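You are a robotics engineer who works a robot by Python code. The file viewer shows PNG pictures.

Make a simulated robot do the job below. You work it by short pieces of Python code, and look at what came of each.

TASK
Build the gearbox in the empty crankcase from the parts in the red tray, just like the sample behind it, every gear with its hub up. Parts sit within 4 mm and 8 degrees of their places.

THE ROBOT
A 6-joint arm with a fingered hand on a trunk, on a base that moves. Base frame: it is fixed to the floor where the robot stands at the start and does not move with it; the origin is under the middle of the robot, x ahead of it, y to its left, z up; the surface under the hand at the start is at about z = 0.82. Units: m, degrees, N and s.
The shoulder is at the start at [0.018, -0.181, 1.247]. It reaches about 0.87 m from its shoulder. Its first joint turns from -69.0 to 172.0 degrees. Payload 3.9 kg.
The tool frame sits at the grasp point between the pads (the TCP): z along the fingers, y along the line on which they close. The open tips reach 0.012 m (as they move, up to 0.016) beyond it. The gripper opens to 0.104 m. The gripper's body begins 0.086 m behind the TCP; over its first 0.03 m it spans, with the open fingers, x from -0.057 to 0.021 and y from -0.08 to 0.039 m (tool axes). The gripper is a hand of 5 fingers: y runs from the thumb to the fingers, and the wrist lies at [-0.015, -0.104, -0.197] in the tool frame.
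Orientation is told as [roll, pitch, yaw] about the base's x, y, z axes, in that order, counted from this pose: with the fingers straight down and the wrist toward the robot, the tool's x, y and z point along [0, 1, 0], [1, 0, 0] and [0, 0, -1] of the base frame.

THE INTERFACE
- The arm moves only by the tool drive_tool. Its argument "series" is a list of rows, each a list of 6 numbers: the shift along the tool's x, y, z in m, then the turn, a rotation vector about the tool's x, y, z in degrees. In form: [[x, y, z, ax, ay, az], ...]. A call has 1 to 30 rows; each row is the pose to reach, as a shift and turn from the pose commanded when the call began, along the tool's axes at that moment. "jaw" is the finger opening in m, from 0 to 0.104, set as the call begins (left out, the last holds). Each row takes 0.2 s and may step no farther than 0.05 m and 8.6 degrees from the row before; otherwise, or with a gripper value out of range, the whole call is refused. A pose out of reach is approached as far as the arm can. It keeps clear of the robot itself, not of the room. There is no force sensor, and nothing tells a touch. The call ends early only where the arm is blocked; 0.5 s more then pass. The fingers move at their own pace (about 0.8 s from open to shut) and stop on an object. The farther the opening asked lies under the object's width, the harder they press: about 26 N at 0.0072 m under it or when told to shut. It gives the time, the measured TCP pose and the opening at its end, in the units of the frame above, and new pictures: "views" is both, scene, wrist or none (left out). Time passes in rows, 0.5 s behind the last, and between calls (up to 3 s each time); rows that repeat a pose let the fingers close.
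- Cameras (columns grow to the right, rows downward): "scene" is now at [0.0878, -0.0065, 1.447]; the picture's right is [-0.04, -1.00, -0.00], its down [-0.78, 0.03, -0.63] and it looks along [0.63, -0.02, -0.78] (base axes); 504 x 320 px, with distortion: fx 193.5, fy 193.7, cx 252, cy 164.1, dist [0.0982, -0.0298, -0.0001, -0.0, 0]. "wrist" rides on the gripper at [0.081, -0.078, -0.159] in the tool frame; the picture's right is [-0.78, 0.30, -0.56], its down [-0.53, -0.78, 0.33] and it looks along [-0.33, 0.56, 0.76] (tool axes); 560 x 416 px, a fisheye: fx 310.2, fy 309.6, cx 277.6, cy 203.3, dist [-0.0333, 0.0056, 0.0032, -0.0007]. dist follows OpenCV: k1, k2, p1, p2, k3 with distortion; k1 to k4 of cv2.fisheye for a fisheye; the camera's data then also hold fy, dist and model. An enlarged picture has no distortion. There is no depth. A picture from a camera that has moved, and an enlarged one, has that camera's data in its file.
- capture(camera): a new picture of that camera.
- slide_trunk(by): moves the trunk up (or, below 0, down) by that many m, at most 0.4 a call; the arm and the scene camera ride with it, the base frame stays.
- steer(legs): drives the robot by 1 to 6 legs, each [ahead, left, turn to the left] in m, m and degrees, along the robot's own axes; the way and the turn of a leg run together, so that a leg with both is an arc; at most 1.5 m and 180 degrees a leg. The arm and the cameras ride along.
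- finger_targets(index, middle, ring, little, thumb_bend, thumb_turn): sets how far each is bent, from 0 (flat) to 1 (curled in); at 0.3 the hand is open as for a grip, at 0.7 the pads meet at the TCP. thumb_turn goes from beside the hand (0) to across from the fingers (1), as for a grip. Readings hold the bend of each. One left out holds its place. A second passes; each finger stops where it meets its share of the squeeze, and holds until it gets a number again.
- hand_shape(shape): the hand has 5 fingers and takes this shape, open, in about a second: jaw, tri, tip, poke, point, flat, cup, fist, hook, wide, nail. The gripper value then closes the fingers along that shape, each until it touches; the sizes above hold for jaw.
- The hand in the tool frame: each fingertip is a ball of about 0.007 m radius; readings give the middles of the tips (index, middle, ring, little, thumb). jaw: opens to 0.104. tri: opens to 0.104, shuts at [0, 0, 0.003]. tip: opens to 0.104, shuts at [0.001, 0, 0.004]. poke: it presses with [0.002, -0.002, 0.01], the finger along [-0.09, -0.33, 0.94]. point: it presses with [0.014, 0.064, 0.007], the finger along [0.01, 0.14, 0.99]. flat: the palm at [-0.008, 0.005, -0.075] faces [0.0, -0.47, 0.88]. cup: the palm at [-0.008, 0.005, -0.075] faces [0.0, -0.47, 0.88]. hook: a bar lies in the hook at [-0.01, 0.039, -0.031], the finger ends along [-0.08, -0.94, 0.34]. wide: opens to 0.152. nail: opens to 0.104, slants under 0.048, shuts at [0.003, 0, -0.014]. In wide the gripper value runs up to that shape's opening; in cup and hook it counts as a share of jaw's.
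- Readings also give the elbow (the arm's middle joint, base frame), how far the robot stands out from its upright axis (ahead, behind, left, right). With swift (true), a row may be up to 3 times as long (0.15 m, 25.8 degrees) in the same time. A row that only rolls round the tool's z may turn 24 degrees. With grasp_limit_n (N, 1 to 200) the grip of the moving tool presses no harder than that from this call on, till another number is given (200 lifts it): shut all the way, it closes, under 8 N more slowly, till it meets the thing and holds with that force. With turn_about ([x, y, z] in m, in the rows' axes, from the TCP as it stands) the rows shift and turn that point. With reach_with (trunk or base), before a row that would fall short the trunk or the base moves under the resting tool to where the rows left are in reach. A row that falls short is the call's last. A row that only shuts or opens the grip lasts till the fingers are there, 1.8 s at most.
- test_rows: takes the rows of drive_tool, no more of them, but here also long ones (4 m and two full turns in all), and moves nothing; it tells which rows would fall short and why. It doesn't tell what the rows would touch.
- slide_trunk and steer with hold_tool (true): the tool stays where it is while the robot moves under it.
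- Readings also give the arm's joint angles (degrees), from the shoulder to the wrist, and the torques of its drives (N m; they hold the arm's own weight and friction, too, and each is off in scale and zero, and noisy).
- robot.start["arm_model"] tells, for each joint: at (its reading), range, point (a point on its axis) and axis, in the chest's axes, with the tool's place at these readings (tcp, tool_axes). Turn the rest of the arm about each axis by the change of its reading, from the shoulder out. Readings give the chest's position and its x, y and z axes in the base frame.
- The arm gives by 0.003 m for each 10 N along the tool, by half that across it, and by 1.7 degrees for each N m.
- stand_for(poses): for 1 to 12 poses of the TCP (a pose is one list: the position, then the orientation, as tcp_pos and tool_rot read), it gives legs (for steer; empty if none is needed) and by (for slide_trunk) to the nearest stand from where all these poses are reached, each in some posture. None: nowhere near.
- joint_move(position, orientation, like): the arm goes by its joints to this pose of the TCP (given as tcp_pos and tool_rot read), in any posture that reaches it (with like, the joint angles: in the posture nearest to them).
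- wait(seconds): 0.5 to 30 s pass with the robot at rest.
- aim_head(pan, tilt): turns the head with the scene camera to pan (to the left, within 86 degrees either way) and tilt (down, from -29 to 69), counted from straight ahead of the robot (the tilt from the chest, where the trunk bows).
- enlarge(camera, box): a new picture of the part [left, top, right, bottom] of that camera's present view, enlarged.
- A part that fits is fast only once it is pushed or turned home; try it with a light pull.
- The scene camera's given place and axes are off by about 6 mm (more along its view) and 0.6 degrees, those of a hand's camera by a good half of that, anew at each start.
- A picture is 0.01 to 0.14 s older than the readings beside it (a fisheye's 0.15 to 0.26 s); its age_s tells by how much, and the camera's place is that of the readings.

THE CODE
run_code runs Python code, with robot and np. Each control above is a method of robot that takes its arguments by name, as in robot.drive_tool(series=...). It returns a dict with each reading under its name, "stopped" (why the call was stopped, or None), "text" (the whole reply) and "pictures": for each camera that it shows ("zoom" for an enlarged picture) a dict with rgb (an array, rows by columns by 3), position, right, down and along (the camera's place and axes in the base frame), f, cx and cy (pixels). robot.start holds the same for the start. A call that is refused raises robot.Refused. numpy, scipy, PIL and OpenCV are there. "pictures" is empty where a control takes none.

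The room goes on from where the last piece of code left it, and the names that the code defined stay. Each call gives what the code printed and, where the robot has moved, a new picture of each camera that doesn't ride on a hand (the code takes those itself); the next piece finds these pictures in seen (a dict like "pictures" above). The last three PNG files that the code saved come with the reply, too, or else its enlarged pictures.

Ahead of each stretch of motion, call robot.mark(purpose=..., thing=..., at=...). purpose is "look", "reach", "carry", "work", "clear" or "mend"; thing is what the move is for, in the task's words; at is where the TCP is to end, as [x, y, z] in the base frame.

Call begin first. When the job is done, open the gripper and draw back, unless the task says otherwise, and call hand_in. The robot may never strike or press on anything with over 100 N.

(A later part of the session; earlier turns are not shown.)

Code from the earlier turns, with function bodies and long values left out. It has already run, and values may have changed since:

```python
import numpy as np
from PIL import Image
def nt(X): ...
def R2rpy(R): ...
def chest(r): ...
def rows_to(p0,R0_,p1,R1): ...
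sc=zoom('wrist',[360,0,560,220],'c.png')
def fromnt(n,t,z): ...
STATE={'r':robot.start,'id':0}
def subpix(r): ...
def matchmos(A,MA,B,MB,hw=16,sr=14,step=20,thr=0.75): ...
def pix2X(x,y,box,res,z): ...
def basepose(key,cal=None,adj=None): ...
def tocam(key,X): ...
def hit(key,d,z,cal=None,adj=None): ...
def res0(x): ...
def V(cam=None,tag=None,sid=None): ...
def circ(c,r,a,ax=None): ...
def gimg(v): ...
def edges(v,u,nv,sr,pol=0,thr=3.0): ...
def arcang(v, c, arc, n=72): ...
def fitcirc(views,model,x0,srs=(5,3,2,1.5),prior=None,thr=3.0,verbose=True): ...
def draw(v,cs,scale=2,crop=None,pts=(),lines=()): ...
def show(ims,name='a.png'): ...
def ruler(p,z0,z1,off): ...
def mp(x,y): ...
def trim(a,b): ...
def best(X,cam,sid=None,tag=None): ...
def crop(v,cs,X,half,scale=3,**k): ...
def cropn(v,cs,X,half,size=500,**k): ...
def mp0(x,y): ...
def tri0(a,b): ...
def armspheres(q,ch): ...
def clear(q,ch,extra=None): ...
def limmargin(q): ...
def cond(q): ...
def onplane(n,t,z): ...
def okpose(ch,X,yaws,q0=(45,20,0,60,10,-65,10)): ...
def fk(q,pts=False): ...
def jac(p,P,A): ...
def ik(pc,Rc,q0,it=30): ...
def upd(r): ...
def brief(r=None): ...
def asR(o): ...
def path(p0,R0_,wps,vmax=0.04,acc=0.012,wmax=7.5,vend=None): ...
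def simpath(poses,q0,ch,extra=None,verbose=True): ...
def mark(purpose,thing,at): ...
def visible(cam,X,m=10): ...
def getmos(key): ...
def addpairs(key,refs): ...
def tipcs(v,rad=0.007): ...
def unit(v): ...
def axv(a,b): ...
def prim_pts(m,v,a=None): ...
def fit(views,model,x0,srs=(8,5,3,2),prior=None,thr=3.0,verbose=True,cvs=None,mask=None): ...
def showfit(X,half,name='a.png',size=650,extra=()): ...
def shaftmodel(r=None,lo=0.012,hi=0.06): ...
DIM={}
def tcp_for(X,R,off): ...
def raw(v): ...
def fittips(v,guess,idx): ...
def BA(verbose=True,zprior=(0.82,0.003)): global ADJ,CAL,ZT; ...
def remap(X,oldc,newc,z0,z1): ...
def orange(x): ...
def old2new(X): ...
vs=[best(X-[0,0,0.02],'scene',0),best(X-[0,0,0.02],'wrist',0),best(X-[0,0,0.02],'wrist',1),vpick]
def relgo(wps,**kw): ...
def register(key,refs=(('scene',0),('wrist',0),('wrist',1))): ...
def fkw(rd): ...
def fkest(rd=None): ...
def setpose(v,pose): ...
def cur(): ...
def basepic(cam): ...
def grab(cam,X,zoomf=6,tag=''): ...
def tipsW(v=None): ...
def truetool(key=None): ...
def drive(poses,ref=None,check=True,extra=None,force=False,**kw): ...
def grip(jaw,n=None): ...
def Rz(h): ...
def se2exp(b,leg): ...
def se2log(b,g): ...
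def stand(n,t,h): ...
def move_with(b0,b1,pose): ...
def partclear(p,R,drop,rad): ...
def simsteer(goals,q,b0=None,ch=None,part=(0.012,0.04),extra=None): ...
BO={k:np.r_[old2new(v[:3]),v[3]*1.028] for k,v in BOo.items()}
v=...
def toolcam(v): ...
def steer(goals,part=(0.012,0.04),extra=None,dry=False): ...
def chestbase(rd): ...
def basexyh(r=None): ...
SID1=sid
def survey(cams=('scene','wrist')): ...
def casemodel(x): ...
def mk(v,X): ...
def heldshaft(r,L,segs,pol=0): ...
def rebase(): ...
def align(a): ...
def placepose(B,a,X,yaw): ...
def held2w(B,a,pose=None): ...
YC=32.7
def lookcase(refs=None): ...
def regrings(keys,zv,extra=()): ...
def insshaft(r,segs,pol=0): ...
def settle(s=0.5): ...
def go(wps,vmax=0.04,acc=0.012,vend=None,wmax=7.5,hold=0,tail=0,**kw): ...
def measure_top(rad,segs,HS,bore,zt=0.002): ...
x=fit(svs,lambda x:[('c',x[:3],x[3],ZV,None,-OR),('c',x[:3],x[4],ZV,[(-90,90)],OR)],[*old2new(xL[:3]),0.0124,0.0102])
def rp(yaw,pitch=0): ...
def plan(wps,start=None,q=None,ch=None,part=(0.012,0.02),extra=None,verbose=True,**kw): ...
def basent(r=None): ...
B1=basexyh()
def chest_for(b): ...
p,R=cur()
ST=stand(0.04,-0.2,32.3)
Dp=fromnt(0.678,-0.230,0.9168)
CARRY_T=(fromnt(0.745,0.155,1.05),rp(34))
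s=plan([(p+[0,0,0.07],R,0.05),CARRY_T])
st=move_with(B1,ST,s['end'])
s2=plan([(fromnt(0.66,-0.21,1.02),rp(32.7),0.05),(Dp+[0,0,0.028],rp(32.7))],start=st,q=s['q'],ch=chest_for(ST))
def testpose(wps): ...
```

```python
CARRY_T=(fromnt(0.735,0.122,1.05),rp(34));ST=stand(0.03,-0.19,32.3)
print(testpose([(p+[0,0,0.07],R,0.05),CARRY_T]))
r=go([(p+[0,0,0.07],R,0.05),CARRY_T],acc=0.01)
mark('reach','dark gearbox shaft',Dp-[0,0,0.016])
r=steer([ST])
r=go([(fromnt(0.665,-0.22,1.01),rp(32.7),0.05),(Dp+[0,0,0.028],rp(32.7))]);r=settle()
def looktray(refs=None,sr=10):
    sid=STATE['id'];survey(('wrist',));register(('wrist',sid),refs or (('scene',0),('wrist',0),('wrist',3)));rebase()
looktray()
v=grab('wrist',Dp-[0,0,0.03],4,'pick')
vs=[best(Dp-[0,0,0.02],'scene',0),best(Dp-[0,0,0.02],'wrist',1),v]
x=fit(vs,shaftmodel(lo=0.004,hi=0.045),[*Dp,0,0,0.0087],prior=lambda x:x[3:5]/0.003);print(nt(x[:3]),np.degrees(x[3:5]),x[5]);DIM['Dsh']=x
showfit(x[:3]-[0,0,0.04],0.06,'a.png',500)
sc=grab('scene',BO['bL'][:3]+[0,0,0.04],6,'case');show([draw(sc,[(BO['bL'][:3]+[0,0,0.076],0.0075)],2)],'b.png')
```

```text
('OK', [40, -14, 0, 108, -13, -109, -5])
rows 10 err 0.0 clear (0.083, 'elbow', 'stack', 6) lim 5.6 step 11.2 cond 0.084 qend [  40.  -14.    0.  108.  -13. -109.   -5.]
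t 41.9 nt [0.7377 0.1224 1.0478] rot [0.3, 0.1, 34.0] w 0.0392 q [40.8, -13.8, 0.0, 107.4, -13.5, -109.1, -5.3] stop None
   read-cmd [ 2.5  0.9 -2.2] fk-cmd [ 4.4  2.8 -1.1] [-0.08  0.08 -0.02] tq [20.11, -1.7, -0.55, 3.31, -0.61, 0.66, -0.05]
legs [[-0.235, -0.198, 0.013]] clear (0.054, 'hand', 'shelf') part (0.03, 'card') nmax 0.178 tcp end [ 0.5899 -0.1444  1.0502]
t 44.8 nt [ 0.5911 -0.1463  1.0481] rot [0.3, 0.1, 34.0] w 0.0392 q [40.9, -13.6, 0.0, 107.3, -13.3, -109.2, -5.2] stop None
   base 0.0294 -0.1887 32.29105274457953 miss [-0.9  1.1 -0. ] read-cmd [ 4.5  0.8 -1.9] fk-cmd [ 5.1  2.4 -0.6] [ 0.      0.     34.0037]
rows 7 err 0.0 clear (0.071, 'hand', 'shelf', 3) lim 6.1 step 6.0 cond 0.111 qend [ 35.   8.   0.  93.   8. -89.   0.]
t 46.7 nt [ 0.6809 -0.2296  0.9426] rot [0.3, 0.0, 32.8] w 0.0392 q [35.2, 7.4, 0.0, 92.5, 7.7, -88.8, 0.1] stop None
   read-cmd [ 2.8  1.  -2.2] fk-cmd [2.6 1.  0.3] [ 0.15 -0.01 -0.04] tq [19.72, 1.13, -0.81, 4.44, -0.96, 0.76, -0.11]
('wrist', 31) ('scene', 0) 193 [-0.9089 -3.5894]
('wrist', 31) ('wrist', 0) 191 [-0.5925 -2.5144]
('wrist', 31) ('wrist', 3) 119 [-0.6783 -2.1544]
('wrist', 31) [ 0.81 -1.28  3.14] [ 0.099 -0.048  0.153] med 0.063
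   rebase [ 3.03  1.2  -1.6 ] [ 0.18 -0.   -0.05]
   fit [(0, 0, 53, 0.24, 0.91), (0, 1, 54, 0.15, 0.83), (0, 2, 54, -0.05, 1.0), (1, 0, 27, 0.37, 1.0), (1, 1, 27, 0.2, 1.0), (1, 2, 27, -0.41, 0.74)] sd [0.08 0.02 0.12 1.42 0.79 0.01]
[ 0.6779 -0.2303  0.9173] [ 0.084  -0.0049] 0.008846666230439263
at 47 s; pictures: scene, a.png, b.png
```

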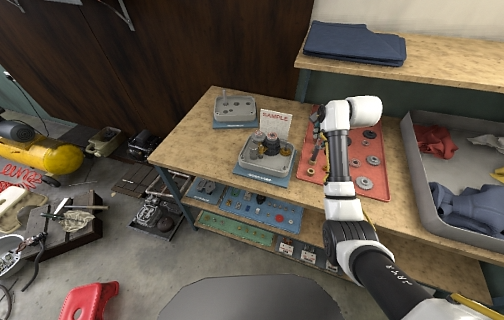

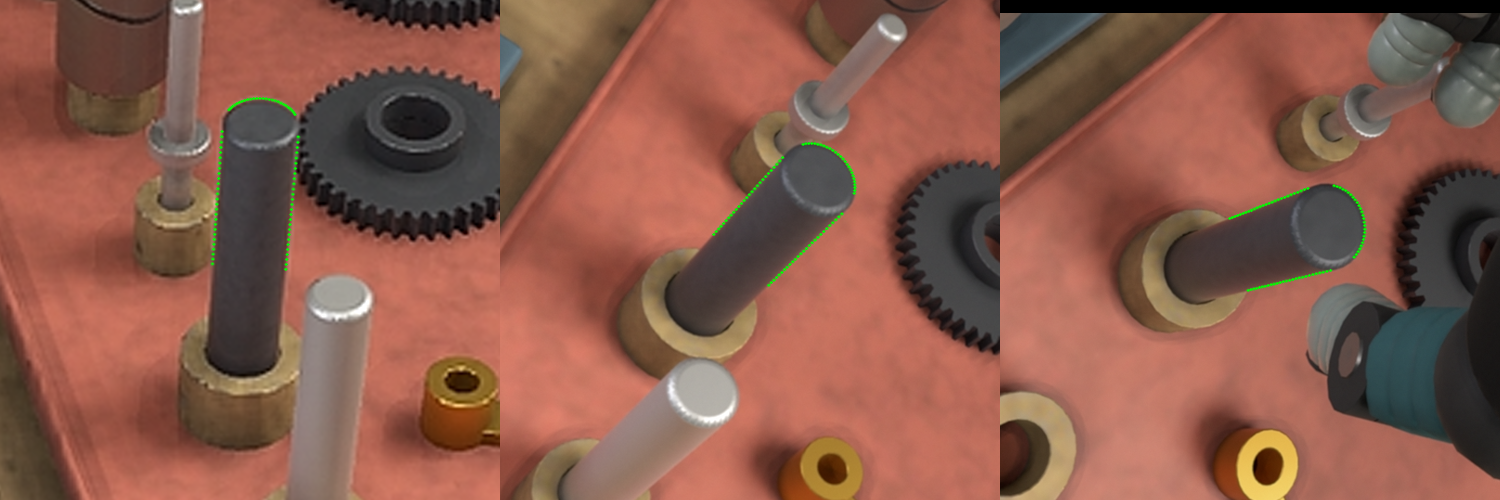

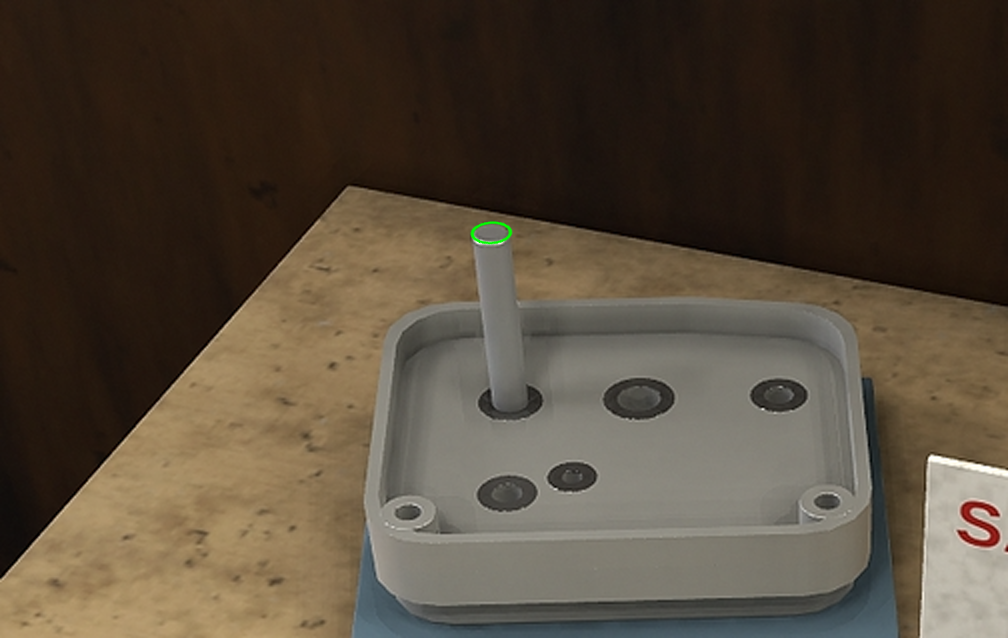

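```python
Rk=rp(32.7);goal=tcp_for(DIM['Dsh'][:3],Rk,[0,0.001,-0.016])
r=go([(goal+[0,0,0.03],Rk,0.01),(goal,Rk)],vmax=0.025,acc=0.008)
r=grip(0.0,10)
hv0=grab('wrist',cur()[0]-[0,0,0.025],4,'hand')
mark('carry','dark gearbox shaft',BO['bD'][:3]+[0,0,0.06])
CT=move_with(B1,basexyh(),CARRY_T)
r=go([(goal+[0,0,0.1],Rk,0.07),CT],acc=0.008);print(np.array(r['fingertips'])[[0,1,4]].tolist())
hv=grab('wrist',cur()[0]-[0,0,0.025],4,'hand');show([draw(hv0,[],1.4),draw(hv,[],1.4)],'a.png')
```

```text
rows 4 err 0.0 clear (0.071, 'hand', 'sample', 3) lim 27.6 step 2.2 cond 0.137 qend [ 31.   7.   0.  90.   8. -82.  -0.]
t 48.3 nt [ 0.6782 -0.2292  0.9008] rot [0.2, 0.0, 32.8] w 0.0392 q [31.4, 6.8, 0.0, 90.1, 7.1, -82.6, -0.3] stop None
   read-cmd [ 0.9  1.6 -0.5] fk-cmd [0.2 2.3 1.1] [ 0.12 -0.06 -0.  ] tq [19.1, 1.42, -0.49, 4.83, -0.96, 0.8, -0.09]
t 50.4 nt [ 0.678  -0.2295  0.9007] rot [0.2, 0.0, 32.8] w 0.0098 q [31.4, 6.8, 0.0, 90.1, 7.1, -82.6, -0.3] stop None
   read-cmd [ 0.8  1.3 -0.6] fk-cmd [0.2 2.2 1.1] [ 0.12 -0.06 -0.  ] tq [20.11, 1.08, -0.58, 4.87, -0.96, 0.78, -0.09]
   tips [[0.008, 0.0098, 0.0039], [-0.0087, 0.0146, 0.0041], [-0.0005, -0.011, 0.0025]] [0.68, 0.65, 0.99, 1.0, 0.67, 1.0]
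rows 10 err 0.0 clear (0.071, 'hand', 'shelf', 4) lim 5.5 step 5.7 cond 0.109 qend [  40.  -14.    0.  108.  -13. -109.   -6.]
t 52.8 nt [ 0.5884 -0.1464  1.0476] rot [0.0, 0.5, 33.8] w 0.0079 q [40.7, -13.8, 0.0, 107.9, -13.7, -109.9, -5.5] stop None
   read-cmd [ 2.5  1.  -2.4] fk-cmd [ 2.4  1.9 -0.5] [-0.42  0.38 -0.07] tq [21.2, -2.1, -0.35, 3.29, -0.74, 0.8, -0.06]
[[0.0088, 0.0092, 0.0039], [-0.0087, 0.0146, 0.0041], [-0.0005, -0.011, 0.0025]]
at 53 s; pictures: scene, a.png
```

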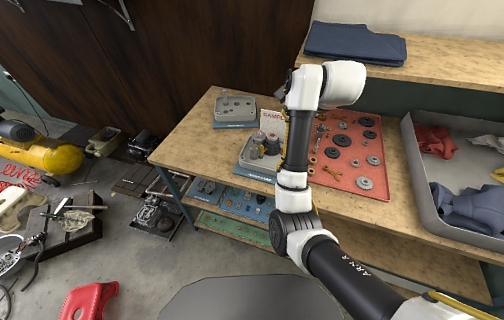

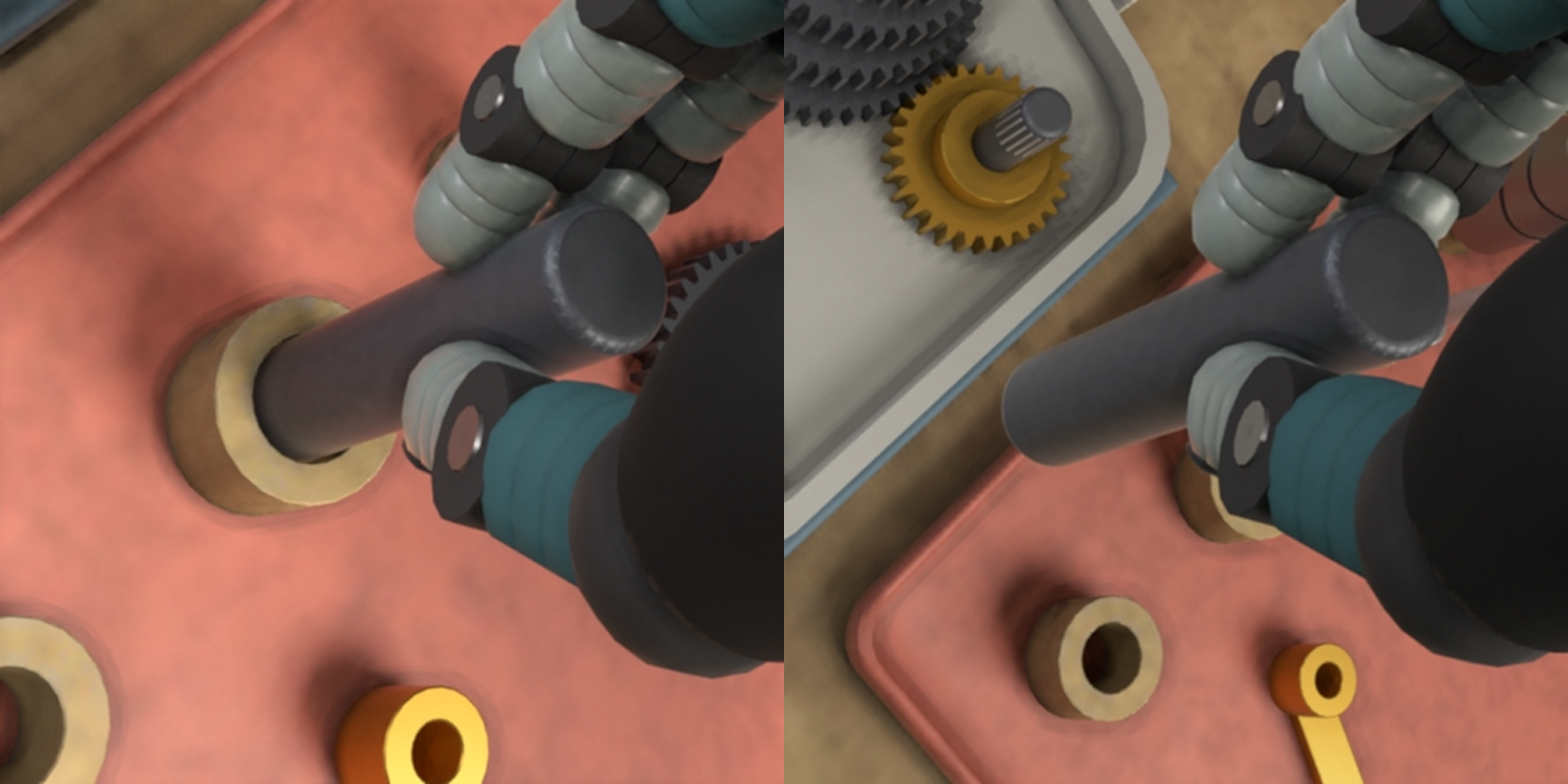

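```python
S1=stand(0.178,0.08,32.3)
r=steer([S1],part=(0.078,0.01))
hv=grab('wrist',cur()[0]-[0,0,0.025],4,'hand')
RD=0.00885;LD=0.093
segs=[(0.002,0.008,[-1,1]),(0.052,0.088,[-1,1])]
x=fit([hv],heldshaft(RD,LD,segs),[0.002,-0.001,0.016,0.0,0.0],cvs=[toolcam(hv)],srs=(14,8,5,3,2),thr=1.5)
print(x[:3],np.degrees(x[3:5]));HS=x.copy()
ax=axv(x[3],x[4]);B=x[:3]-ax*LD
p1,R1=placepose(B,ax,BO['bD'][:3]+[0,0,0.008],YC);print(nt(p1),R2rpy(R1))
assert np.abs(x[3:5]).max()<0.1
r=go([(p1+[0,0,0.085],R1,0.05),(p1,R1)],acc=0.01,vend=0.006);r=settle()
lookcase()
hv=grab('wrist',cur()[0]-[0,0,0.028],3.6,'hand')
x=fit([hv],heldshaft(RD,LD,segs),HS,cvs=[toolcam(hv)],srs=(10,5,3,2),thr=1.5)
print(x[:3],np.degrees(x[3:5]));showfit(x[:3]-[0,0,0.04],0.045,size=800)
ax=axv(x[3],x[4]);B=x[:3]-ax*LD;Bw,aw=held2w(B,ax);print('bottom-bore',(Bw-BO['bD'][:3])*1000,'tilt',np.degrees(aw[:2]))
zv=grab('wrist',BO['bD'][:3],6,'case');show([draw(zv,[(BO['bD'][:3],BO['bD'][3]),(BO['bD'][:3],0.009),(Bw,0.009)],1.5)],'b.png')
```

```text
legs [[0.235, 0.196, 0.005]] clear (0.056, 'hand', 'shelf') part (0.024, 'card') nmax 0.178 tcp end [0.7348 0.1231 1.0509]
t 55.5 nt [0.7409 0.1179 1.0484] rot [0.1, 0.6, 33.9] w 0.0079 q [40.8, -13.8, 0.0, 107.8, -13.6, -109.9, -5.5] stop None
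   base 0.1807 0.0775 32.20248772530152 miss [ 3.1 -1.9 -0.1] read-cmd [ 3.7  1.5 -1.6] fk-cmd [ 2.5  2.5 -1. ] [ 0.      0.     33.9165]
   fit [(0, 0, 6, 0.4, 1.0), (1, 0, 40, -0.14, 0.88), (2, 0, 27, 0.01, 0.89), (3, 0, 25, -0.15, 0.48)] sd [0.24 0.26 0.4  1.57 1.68]
[ 0.0029 -0.0016  0.0171] [1.0803 0.5514]
[0.9018 0.1906 0.9502] [ 0.5514 -1.0801 32.6948]
rows 11 err 0.0 clear (0.067, 'elbow', 'stack', 2) lim 6.5 step 11.4 cond 0.085 qend [ 57.  -7.   0.  52.  -7. -69.   5.]
t 58.0 nt [0.9047 0.1908 0.9473] rot [0.7, -0.4, 32.5] w 0.0092 q [57.4, -7.7, 0.0, 50.6, -7.1, -68.9, 5.1] stop None
   read-cmd [ 2.8  0.7 -2.9] fk-cmd [ 2.2  1.8 -2.7] [-0.26  0.49 -0.18] tq [26.81, -1.47, -0.39, 5.54, -1.26, 0.94, -0.04]
('wrist', 37) ('scene', 0) 83 [1.7422 1.6729]
('wrist', 37) ('wrist', 8) 176 [0.8386 2.4613]
('wrist', 37) [-0.78 -1.12  3.39] [-0.458 -0.199  0.074] med 0.078
   rebase [ 0.9   0.53 -3.26] [-0.18  0.41 -0.24]
   fit [(0, 0, 7, 0.28, 0.57), (1, 0, 44, -0.14, 0.55), (2, 0, 26, -0.01, 0.88), (3, 0, 25, -0.05, 0.92)] sd [0.34 0.36 0.55 2.24 2.  ]
[ 0.002  -0.0009  0.0185] [1.246  1.1192]
bottom-bore [-0.4435 -0.5902  6.1609] tilt [0.2406 0.7492]
at 59 s; pictures: scene, a.png, b.png
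```

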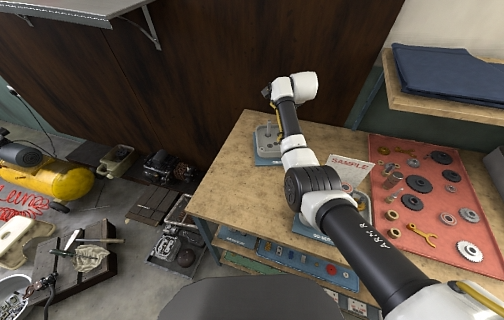

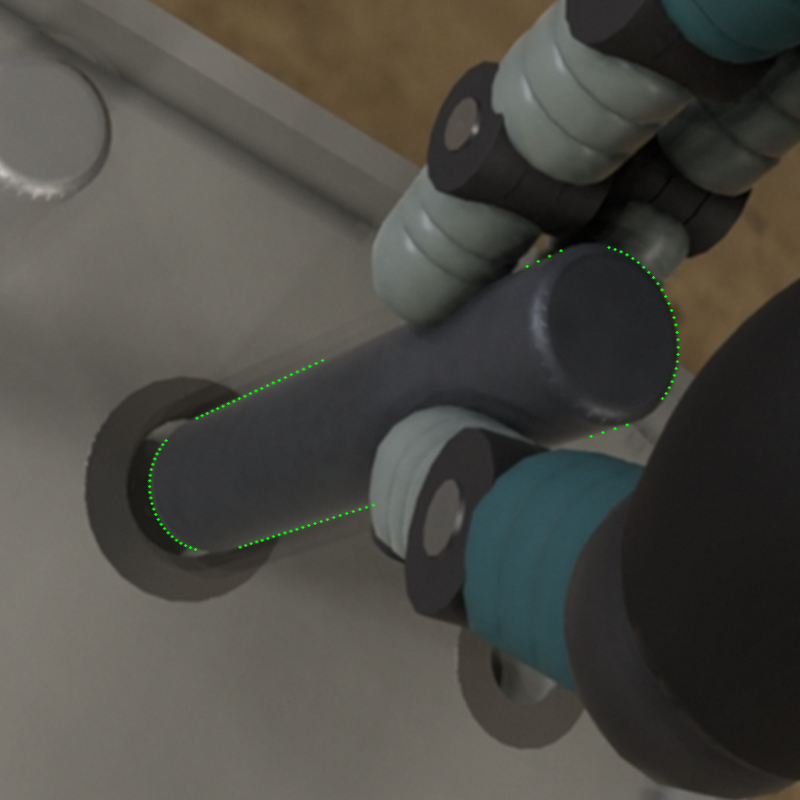

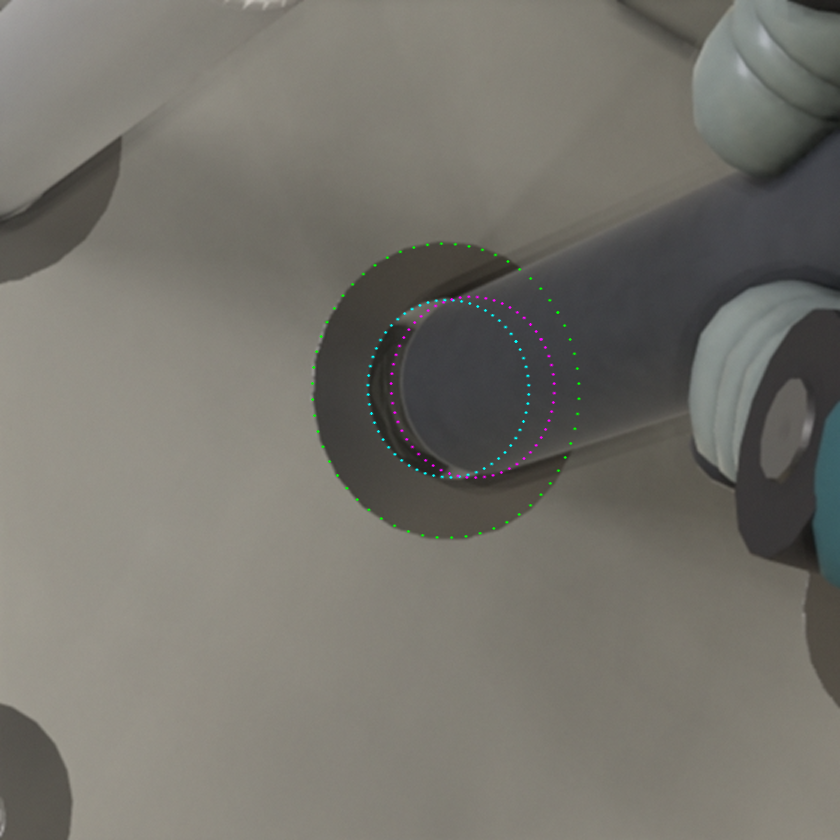

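```python
x=fit([hv],heldshaft(RD,LD,segs),x,cvs=[toolcam(hv)],srs=(3,2),thr=1.5,prior=lambda x:[(x[2]-0.017)/0.0001])
ax=axv(x[3],x[4]);B=x[:3]-ax*LD;Bw,aw=held2w(B,ax);print('bottom-bore',(Bw-BO['bD'][:3])*1000,'tilt',np.degrees(aw[:2]));HS=x.copy()
def insert(B,ax,bore,depth,press=0.003,hs=(0.002,-0.002,-0.007),yaw=YC):
    ps=[placepose(B,ax,bore[:3]+[0,0,h],yaw) for h in list(hs)+[-depth*0.75,-depth,-depth-press]]
    return drive(ps)
r=insert(B,ax,BO['bD'],0.016);r=settle();print(r['joint torques'])
def check_true():
    sid=STATE['id'];survey(('wrist',));register(('wrist',sid),(('scene',0),('wrist',SID1)))
    pt,Rt=truetool();print('   true-cmd',((pt-cur()[0])*1000).round(2));return pt,Rt
pt,Rt=check_true()
Tw,_=held2w(HS[:3],ax,(pt,Rt));print('top-bore if no slip',(Tw-BO['bD'][:3])*1000)
hv=grab('wrist',cur()[0]-[0,0,0.028],3.6,'hand');show([draw(hv,[(BO['bD'][:3],BO['bD'][3]),(BO['bD'][:3]+[0,0,0.0765],0.0084)],1.5)],'a.png')
```

```text
fit [(0, 0, 8, -0.02, 1.0), (1, 0, 46, 0.01, 0.41), (2, 0, 26, -0.02, 0.88), (3, 0, 25, 0.02, 0.76)] sd [0.05 0.05 0.05 0.62 0.65]
bottom-bore [ 0.1591 -0.8611  4.6657] tilt [0.6823 0.7278]
rows 6 err 0.0 clear (0.072, 'elbow', 'stack', 5) lim 15.5 step 1.8 cond 0.083 qend [ 55.  -7.   0.  50.  -7. -65.   5.]
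t 59.9 nt [0.9035 0.1916 0.9265] rot [0.8, -1.6, 32.9] w 0.0093 q [55.0, -7.6, 0.0, 50.7, -7.1, -65.5, 4.6] stop None
   read-cmd [1.7 0.9 3.3] fk-cmd [2.6 1.  4.6] [-0.3  -0.25  0.26] tq [22.54, -0.97, -0.48, 3.93, -0.98, 0.45, -0.09]
[23.13, -0.96, -0.42, 4.2, -0.92, 0.3, -0.09]
('wrist', 39) ('scene', 0) 70 [-0.9908  0.1238]
('wrist', 39) ('wrist', 8) 128 [-0.5876 -1.4542]
('wrist', 39) [ 0.27 -0.12 -2.54] [ 0.172  0.166 -0.282] med 0.059
   true-cmd [-0.69 -0.03  2.61]
top-bore if no slip [-0.7627  0.0207 76.6231]
at 60 s; pictures: scene, a.png
```

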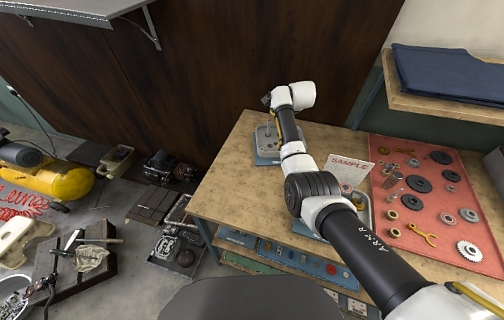

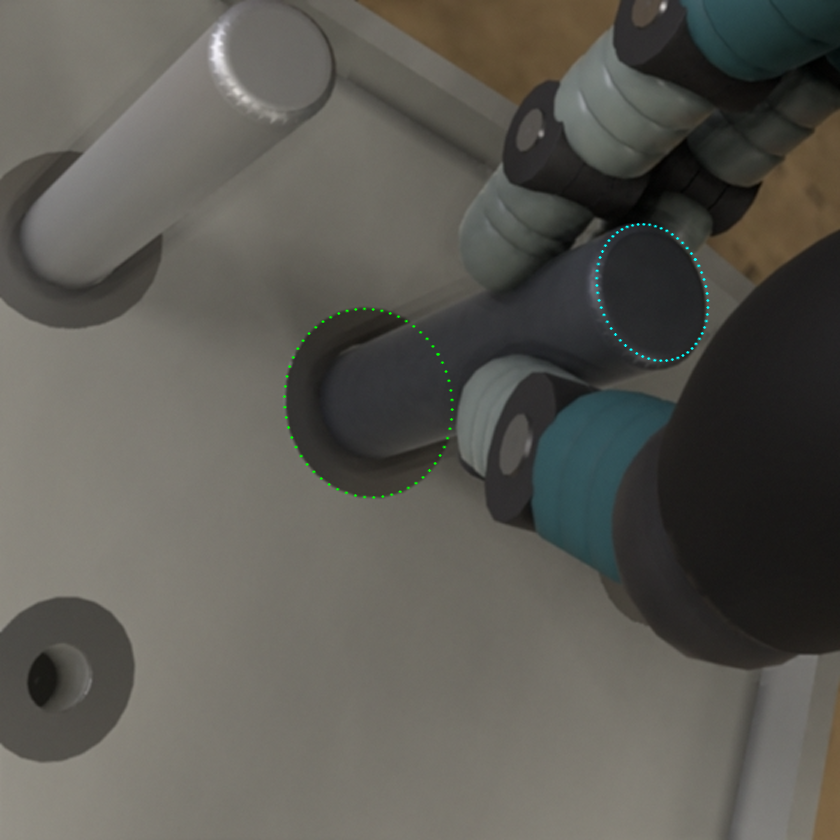

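```python
def release(thing,jaw,unload=0.002):
    p,R=cur();mark('clear',thing,p+[0,0,0.07])
    r=drive([(p+[0,0,unload],R)]*4,check=False,jaw=jaw);return r
r=release('dark gearbox shaft',0.04)
p,R=cur();B1=basexyh()
r=go([(p+[0,0,0.07],R,0.05),CARRY_T],acc=0.01)
Rp=fromnt(0.738,-0.2297,0.9053)
mark('reach','fork rod',Rp-[0,0,0.012])
r=steer([stand(0.04,-0.19,32.3)])
r=upd(robot.hand_shape(shape='tip'));print(r['fingertips'],r['bend'],r['grip_width'])
Rk=rp(32.7)
r=go([(fromnt(0.70,-0.225,0.99),Rk,0.05),(Rp+[0,0,0.028],Rk)],jaw=0.026);r=settle();print(r['fingertips'],r['bend'])
looktray()
v=grab('wrist',Rp-[0,0,0.025],4,'pick')
vs=[best(Rp-[0,0,0.02],'scene',0),best(Rp-[0,0,0.02],'wrist',1),v]
x=fit(vs,shaftmodel(lo=0.003,hi=0.03),[*Rp,0,0,0.004],prior=lambda x:x[3:5]/0.003);print(nt(x[:3]),np.degrees(x[3:5]),x[5]);DIM['rod']=x
showfit(x[:3]-[0,0,0.03],0.05,'a.png',500)
w=basepic('wrist');Image.fromarray(w['rgb']).resize((1120,832),Image.LANCZOS).save('w.png')
```

```text
t 61.7 nt [0.9031 0.1915 0.924 ] rot [0.7, -1.5, 32.9] w 0.0397 q [55.1, -7.6, 0.0, 50.4, -7.0, -65.5, 4.7] stop None
   read-cmd [ 1.3  0.7 -1.2] fk-cmd [2.5 1.4 1.2] [-0.3   0.01  0.23] tq [25.76, -1.74, -0.32, 4.97, -1.1, 0.75, -0.11]
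rows 10 err 0.0 clear (0.065, 'elbow', 'stack', 5) lim 5.5 step 11.1 cond 0.086 qend [  40.  -15.    0.  109.  -14. -110.   -6.]
t 64.2 nt [0.739  0.1208 1.0513] rot [0.0, -0.2, 34.1] w 0.0395 q [40.6, -14.8, 0.0, 108.3, -14.6, -109.3, -6.1] stop None
   read-cmd [ 4.1 -0.4  1.3] fk-cmd [2.3 0.5 2. ] [-0.01 -0.34  0.09] tq [19.79, -1.91, -0.74, 3.15, -0.56, 0.57, -0.06]
legs [[-0.227, -0.199, 0.104]] clear (0.051, 'hand', 'shelf') part (0.033, 'card') nmax 0.18 tcp end [ 0.5955 -0.1427  1.0533]
t 66.5 nt [ 0.6025 -0.1477  1.0509] rot [0.0, -0.1, 34.0] w 0.0395 q [40.8, -15.3, 0.0, 108.0, -15.2, -109.4, -6.3] stop None
   base 0.0441 -0.1928 32.11200864301902 miss [ 4.5 -1.9 -0.2] read-cmd [2.8 1.4 0.9] fk-cmd [1.1 2.9 2.3] [ 0.     0.    33.916]
[[0.0018, 0.0572, 0.0023], [-0.0086, -0.004, -0.0445], [-0.0246, -0.0067, -0.0558], [-0.0361, -0.008, -0.062], [-0.0004, -0.059, 0.002]] [0.32, 0.91, 0.95, 0.96, 0.35, 0.98] 0.09
rows 8 err 0.0 clear (0.051, 'hand', 'shelf', 4) lim 5.9 step 6.3 cond 0.109 qend [ 41.   8.   0.  80.   9. -82.  -2.]
t 69.8 nt [ 0.7401 -0.2289  0.934 ] rot [-0.1, 0.0, 33.1] w 0.0247 q [41.5, 7.7, 0.0, 79.3, 8.3, -82.1, -2.4] stop None
   read-cmd [1.9 1.2 0.7] fk-cmd [3.  1.8 2.5] [-0.09 -0.07  0.44] tq [21.44, 1.4, -0.49, 4.67, -1.02, 0.77, -0.04]
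[[0.0001, 0.0193, 0.0044], [-0.0079, -0.0036, -0.0473], [-0.0246, -0.0067, -0.0558], [-0.0375, -0.0079, -0.0614], [0.0005, -0.0211, 0.003]] [0.59, 0.93, 0.95, 0.97, 0.61, 1.0]
('wrist', 45) ('scene', 0) 75 [-4.8743 -3.4465]
('wrist', 45) ('wrist', 0) 121 [-4.3427 -3.5312]
('wrist', 45) ('wrist', 3) 79 [-3.943  -3.6771]
('wrist', 45) [ 0.24 -2.74  0.62] [ 0.255  0.012 -0.288] med 0.065
   rebase [2.13 2.88 0.84] [-0.02 -0.14  0.36]
   fit [(0, 0, 34, -0.01, 1.0), (0, 1, 34, -0.08, 1.0), (0, 2, 32, 0.05, 0.97), (1, 0, 27, 0.22, 1.0), (1, 1, 27, -0.14, 1.0), (1, 2, 24, 1.49, 0.0)] sd [0.09 0.03 0.1  1.48 1.17 0.02]
[ 0.7375 -0.2297  0.9062] [0.0261 0.0237] 0.0040191657948875645
at 70 s; pictures: scene, a.png, w.png
```

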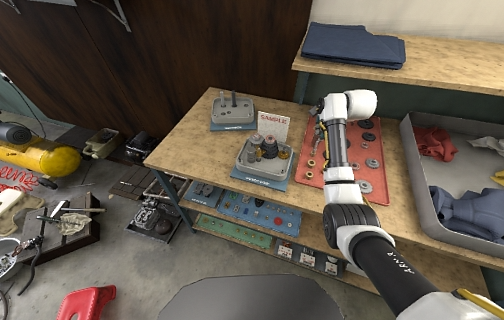

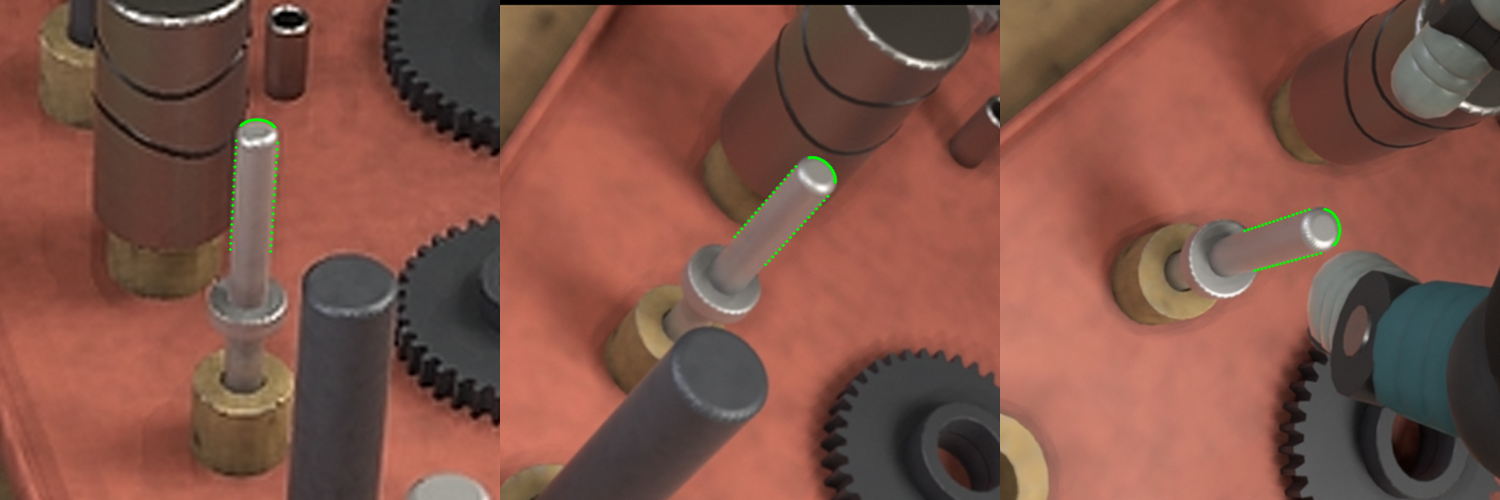

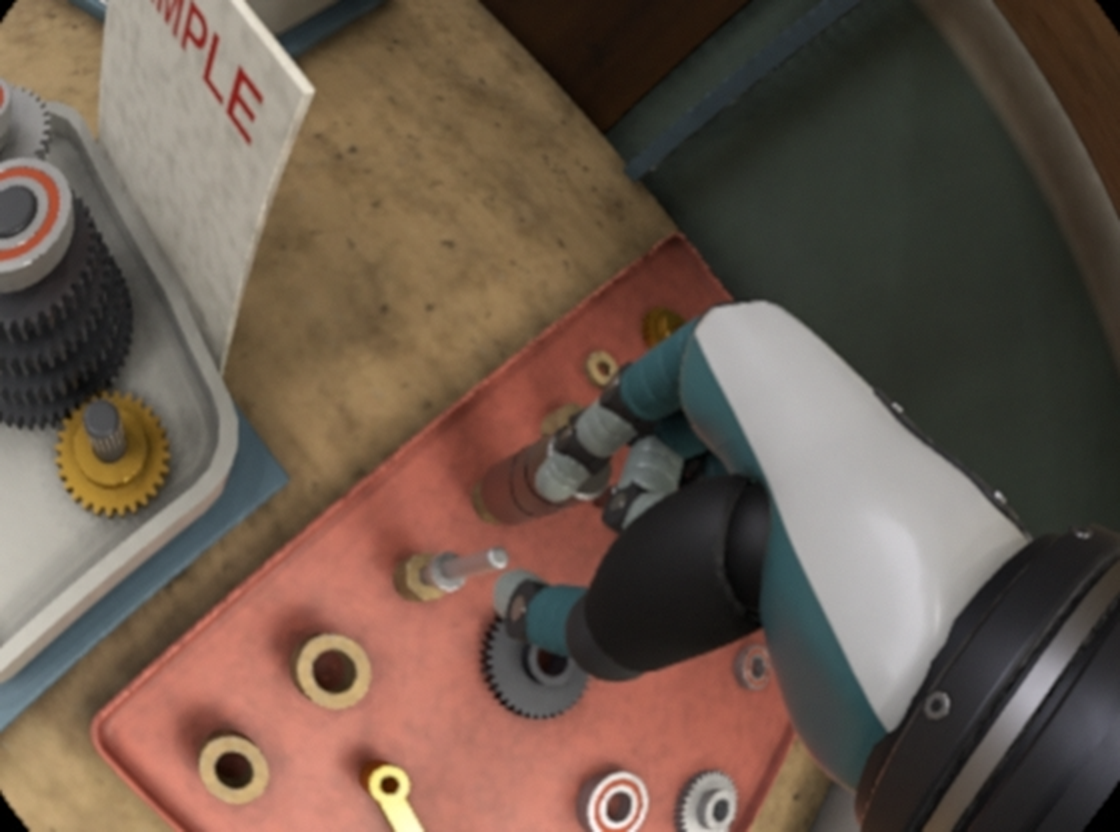

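```python
Rp=DIM['rod'][:3]-[0,0,0.0005]
goal=tcp_for(Rp,Rk,[0.0005,0.0,-0.011])
r=go([(goal+[0,0,0.028],Rk,0.01),(goal,Rk)],vmax=0.025,acc=0.008)
hv0=grab('wrist',cur()[0]-[0,0,0.02],4.5,'hand')
r=grip(0.0,6)
hv=grab('wrist',cur()[0]-[0,0,0.02],4.5,'hand');show([draw(hv0,[],1.4),draw(hv,[],1.4)],'a.png')
```

```text
rows 4 err 0.0 clear (0.055, 'j7', 'shelf', 0) lim 30.7 step 2.0 cond 0.126 qend [ 38.   8.   0.  76.   8. -76.  -2.]
t 71.9 nt [ 0.738  -0.2313  0.8948] rot [0.1, 0.1, 32.6] w 0.025 q [38.2, 7.6, 0.0, 77.2, 8.0, -76.7, -2.2] stop None
   read-cmd [ 0.5 -1.1  0.1] fk-cmd [ 0.7 -1.2  1.5] [-0.09 -0.08 -0.13] tq [21.39, 1.6, -0.41, 5.16, -0.99, 0.66, -0.1]
t 73.2 nt [ 0.7389 -0.2315  0.8946] rot [0.2, 0.1, 32.6] w 0.0028 q [38.2, 7.7, 0.0, 77.1, 8.1, -76.7, -2.2] stop None
   read-cmd [ 1.4 -1.1 -0.1] fk-cmd [ 1.  -2.1  0.8] [-0.12  0.02 -0.16] tq [21.43, 1.75, -0.32, 4.86, -1.02, 0.8, -0.11]
   tips [[0.0009, 0.0092, 0.0038], [-0.0083, -0.0033, -0.0489], [-0.0001, -0.0101, 0.0032]] [0.67, 0.94, 0.96, 0.98, 0.69, 1.0]
at 73 s; pictures: scene, a.png
```

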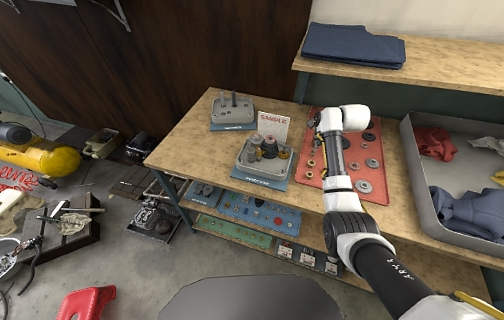

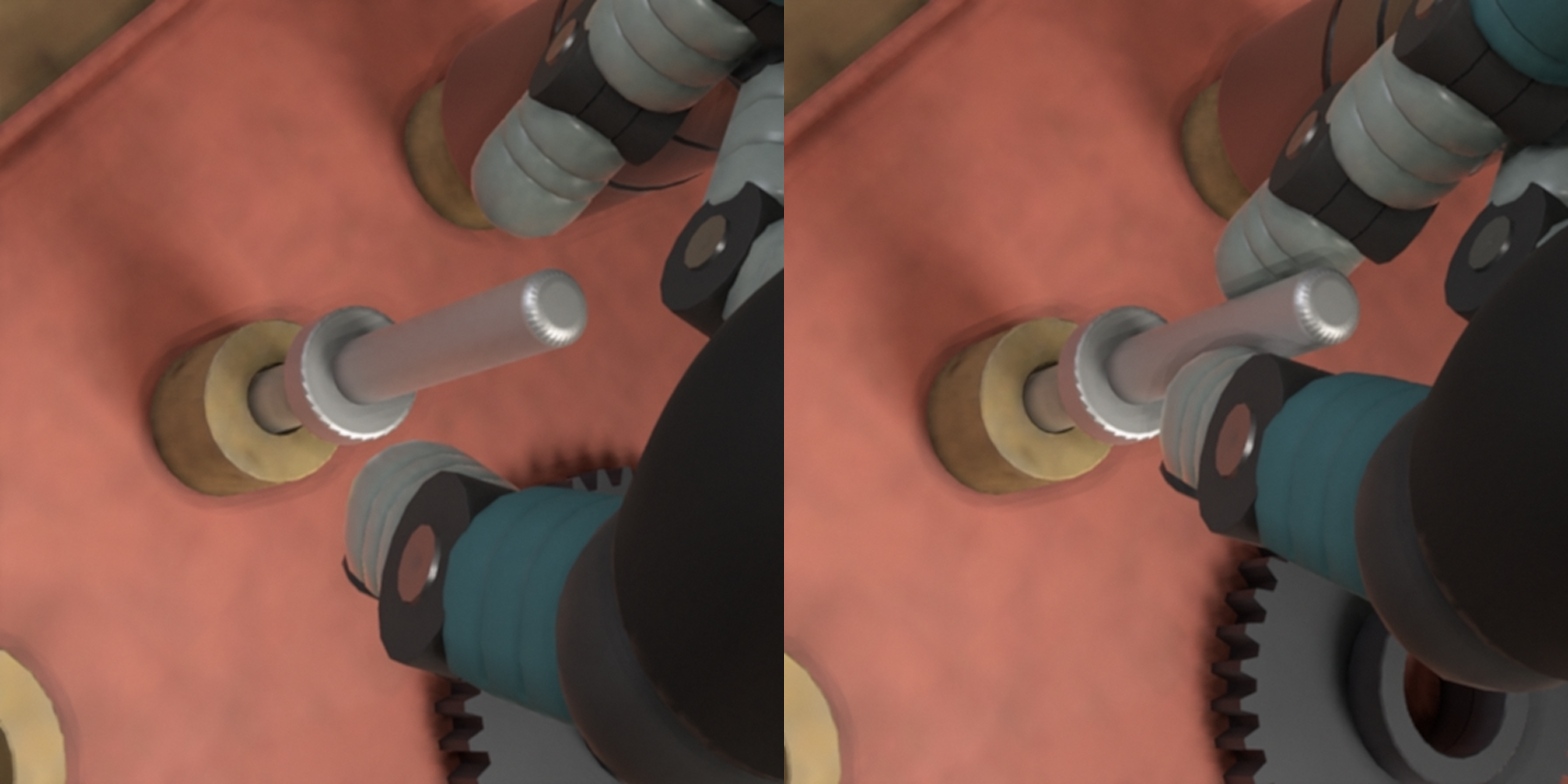

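```python
mark('carry','fork rod',BO['bR'][:3]+[0,0,0.054])
CT=move_with(B1,basexyh(),CARRY_T)
r=go([(goal+[0,0,0.075],Rk,0.05),CT],acc=0.008);print(np.array(r['fingertips'])[[0,4]].tolist())
hv=grab('wrist',cur()[0]-[0,0,0.025],4.5,'hand')
LR=0.0812
def heldrod(x):
    c=x[:3];ax=axv(x[3],x[4])
    return [('s',c-ax*0.002,c-ax*0.005,0.004,[-1,1],0),('s',c-ax*0.066,c-ax*0.078,0.004,[-1,1],0),('c',c-ax*0.0005,0.0036,ax,[(115,245)],0),('c',c-ax*(LR-0.0005),0.0036,ax,[(-60,60)],0),('c',c-ax*x[5],x[6],ax,[(-70,70)],0)]
x=fit([hv],heldrod,[0,0.0005,0.011,0,0,0.0445,0.008],cvs=[toolcam(hv)],srs=(14,8,5,3,2),thr=1.5,prior=lambda x:[(x[2]-0.011)/0.0002]);print(x[:3],np.degrees(x[3:5]),x[5:])
showfit(x[:3]-[0,0,0.035],0.04,size=800)
```

```text
rows 11 err 0.0 clear (0.045, 'hand', 'shelf', 4) lim 5.4 step 6.3 cond 0.108 qend [  40.  -15.    0.  109.  -15. -110.   -6.]
t 75.8 nt [ 0.6015 -0.1472  1.0498] rot [0.1, 0.1, 33.7] w 0.0014 q [40.5, -14.9, 0.0, 108.7, -14.9, -109.8, -5.9] stop None
   read-cmd [ 1.7  1.1 -0.2] fk-cmd [1.7 1.7 1.4] [-0.03 -0.08 -0.31] tq [19.9, -1.92, -0.52, 2.94, -0.55, 0.59, -0.07]
[[0.0007, 0.0086, 0.0044], [-0.0001, -0.0101, 0.0032]]
   fit [(0, 0, 8, 0.01, 0.75), (1, 0, 14, -0.21, 1.0), (2, 0, 27, -0.07, 0.93), (3, 0, 25, 0.01, 0.96), (4, 0, 25, 0.07, 0.68)] sd [0.06 0.06 0.1  0.58 0.58 0.23 0.11]
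[0.0019 0.0012 0.011 ] [3.5807 0.3904] [0.042  0.0078]
at 76 s; pictures: scene, a.png
```

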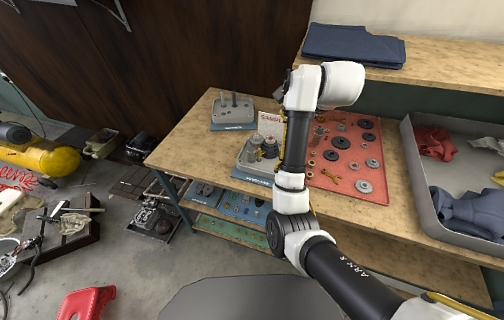

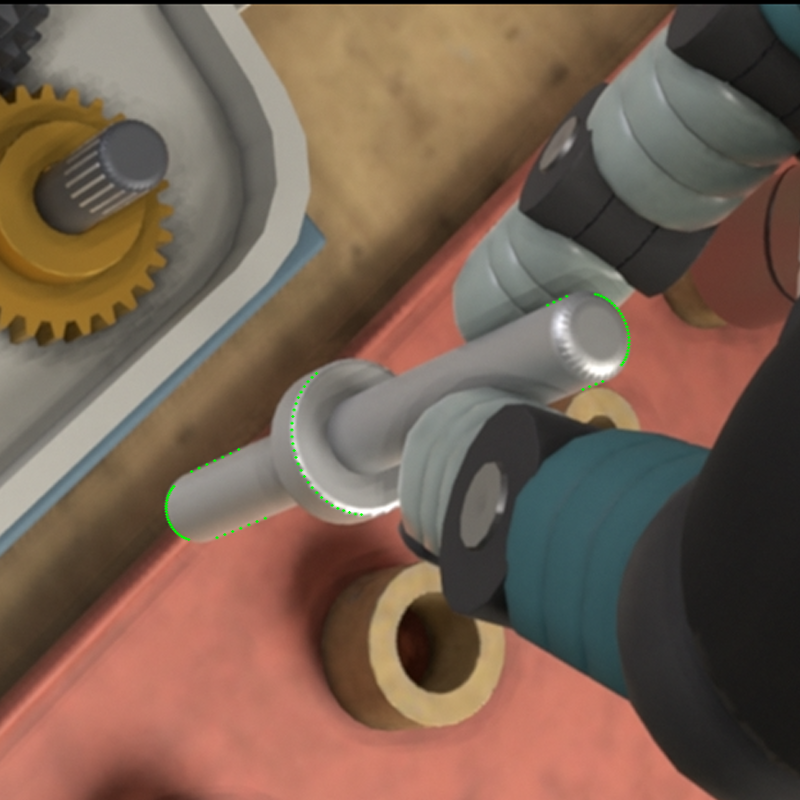

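```python
HS=x.copy()
r=steer([S1],part=(0.072,0.01));B1=basexyh()
def heldrod(x):
    c=x[:3];ax=axv(x[3],x[4])
    return [('s',c-ax*0.002,c-ax*0.005,0.004,[-1,1],0),('s',c-ax*0.066,c-ax*0.078,0.004,[-1,1],0),('c',c-ax*0.0005,0.0036,ax,[(115,245)],0),('c',c-ax*(LR-0.0005),0.0036,ax,[(-60,60)],0)]
hv=grab('wrist',cur()[0]-[0,0,0.025],4.5,'hand')
x=fit([hv],heldrod,HS[:5],cvs=[toolcam(hv)],srs=(14,8,5,3,2),thr=1.5,prior=lambda x:[(x[2]-0.011)/0.0002]);print(x[:3],np.degrees(x[3:5]));HS=x.copy()
ax=axv(x[3],x[4]);B=x[:3]-ax*LR
assert np.abs(x[3:5]).max()<0.12
p1,R1=placepose(B,ax,BO['bR'][:3]+[0,0,0.009],YC)
r=go([(p1+[0,0,0.07],R1,0.05),(p1,R1)],acc=0.01,vend=0.006);r=settle()
lookcase()
hv=grab('wrist',cur()[0]-[0,0,0.028],4.5,'hand')
x=fit([hv],heldrod,HS[:5],cvs=[toolcam(hv)],srs=(10,5,3,2),thr=1.5,prior=lambda x:[(x[2]-0.011)/0.0002]);print(x[:3],np.degrees(x[3:5]));HS=x.copy()
showfit(x[:3]-[0,0,0.035],0.04,size=800)
ax=axv(x[3],x[4]);B=x[:3]-ax*LR;Bw,aw=held2w(B,ax);print('bottom-bore',(Bw-BO['bR'][:3])*1000,'tilt',np.degrees(aw[:2]))
zv=grab('wrist',BO['bR'][:3],6,'case');show([draw(zv,[(BO['bR'][:3],BO['bR'][3]),(BO['bR'][:3],0.004),(Bw,0.004)],1.5)],'b.png')
```

```text
legs [[0.22, 0.204, 0.187]] clear (0.051, 'hand', 'shelf') part (0.021, 'card') nmax 0.178 tcp end [0.7312 0.1259 1.0527]
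t 78.6 nt [0.7326 0.1241 1.0502] rot [0.1, 0.1, 33.9] w 0.0017 q [40.4, -14.9, 0.0, 108.9, -14.9, -110.0, -6.0] stop None
   base 0.1779 0.0805 32.36218759088522 miss [-0.2  0.5  0.1] read-cmd [ 1.6 -0.2  0.2] fk-cmd [0.8 0.9 1.3] [ 0.      0.     34.1662]
   fit [(0, 0, 8, -0.3, 0.88), (1, 0, 16, -0.05, 1.0), (2, 0, 27, -0.08, 0.74), (3, 0, 25, 0.01, 0.84)] sd [0.06 0.06 0.1  0.6  0.59]
[0.002  0.0013 0.011 ] [3.7413 0.3055]
rows 10 err 0.0 clear (0.069, 'fore', 'stack', 9) lim 6.7 step 8.0 cond 0.112 qend [ 44. -12.   0.  74. -11. -75.   3.]
t 81.4 nt [0.8454 0.1935 0.945 ] rot [0.5, -3.7, 32.2] w 0.0017 q [43.9, -12.0, 0.0, 73.8, -12.3, -75.5, 3.7] stop None
   read-cmd [ 1.   0.  -0.4] fk-cmd [1.5 0.6 0.2] [-0.08 -0.06 -0.5 ] tq [23.52, -2.63, -0.6, 4.75, -1.15, 0.85, -0.05]
('wrist', 51) ('scene', 0) 106 [ 0.521 -0.765]
('wrist', 51) ('wrist', 8) 176 [ 0.3009 -0.3989]
('wrist', 51) [-0.64  0.71 -0.04] [-0.168  0.201  0.468] med 0.049
   rebase [-0.72 -0.91 -0.55] [ 0.14 -0.06 -0.51]
   fit [(0, 0, 6, -1.06, 0.17), (1, 0, 14, -0.17, 1.0), (2, 0, 25, 0.05, 0.6), (3, 0, 24, -0.01, 0.88)] sd [0.07 0.07 0.1  0.74 0.62]
[0.002  0.0012 0.011 ] [4.0905 0.2758]
bottom-bore [-0.9908 -0.9934  8.4506] tilt [0.2475 0.0163]
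at 82 s; pictures: scene, a.png, b.png
```

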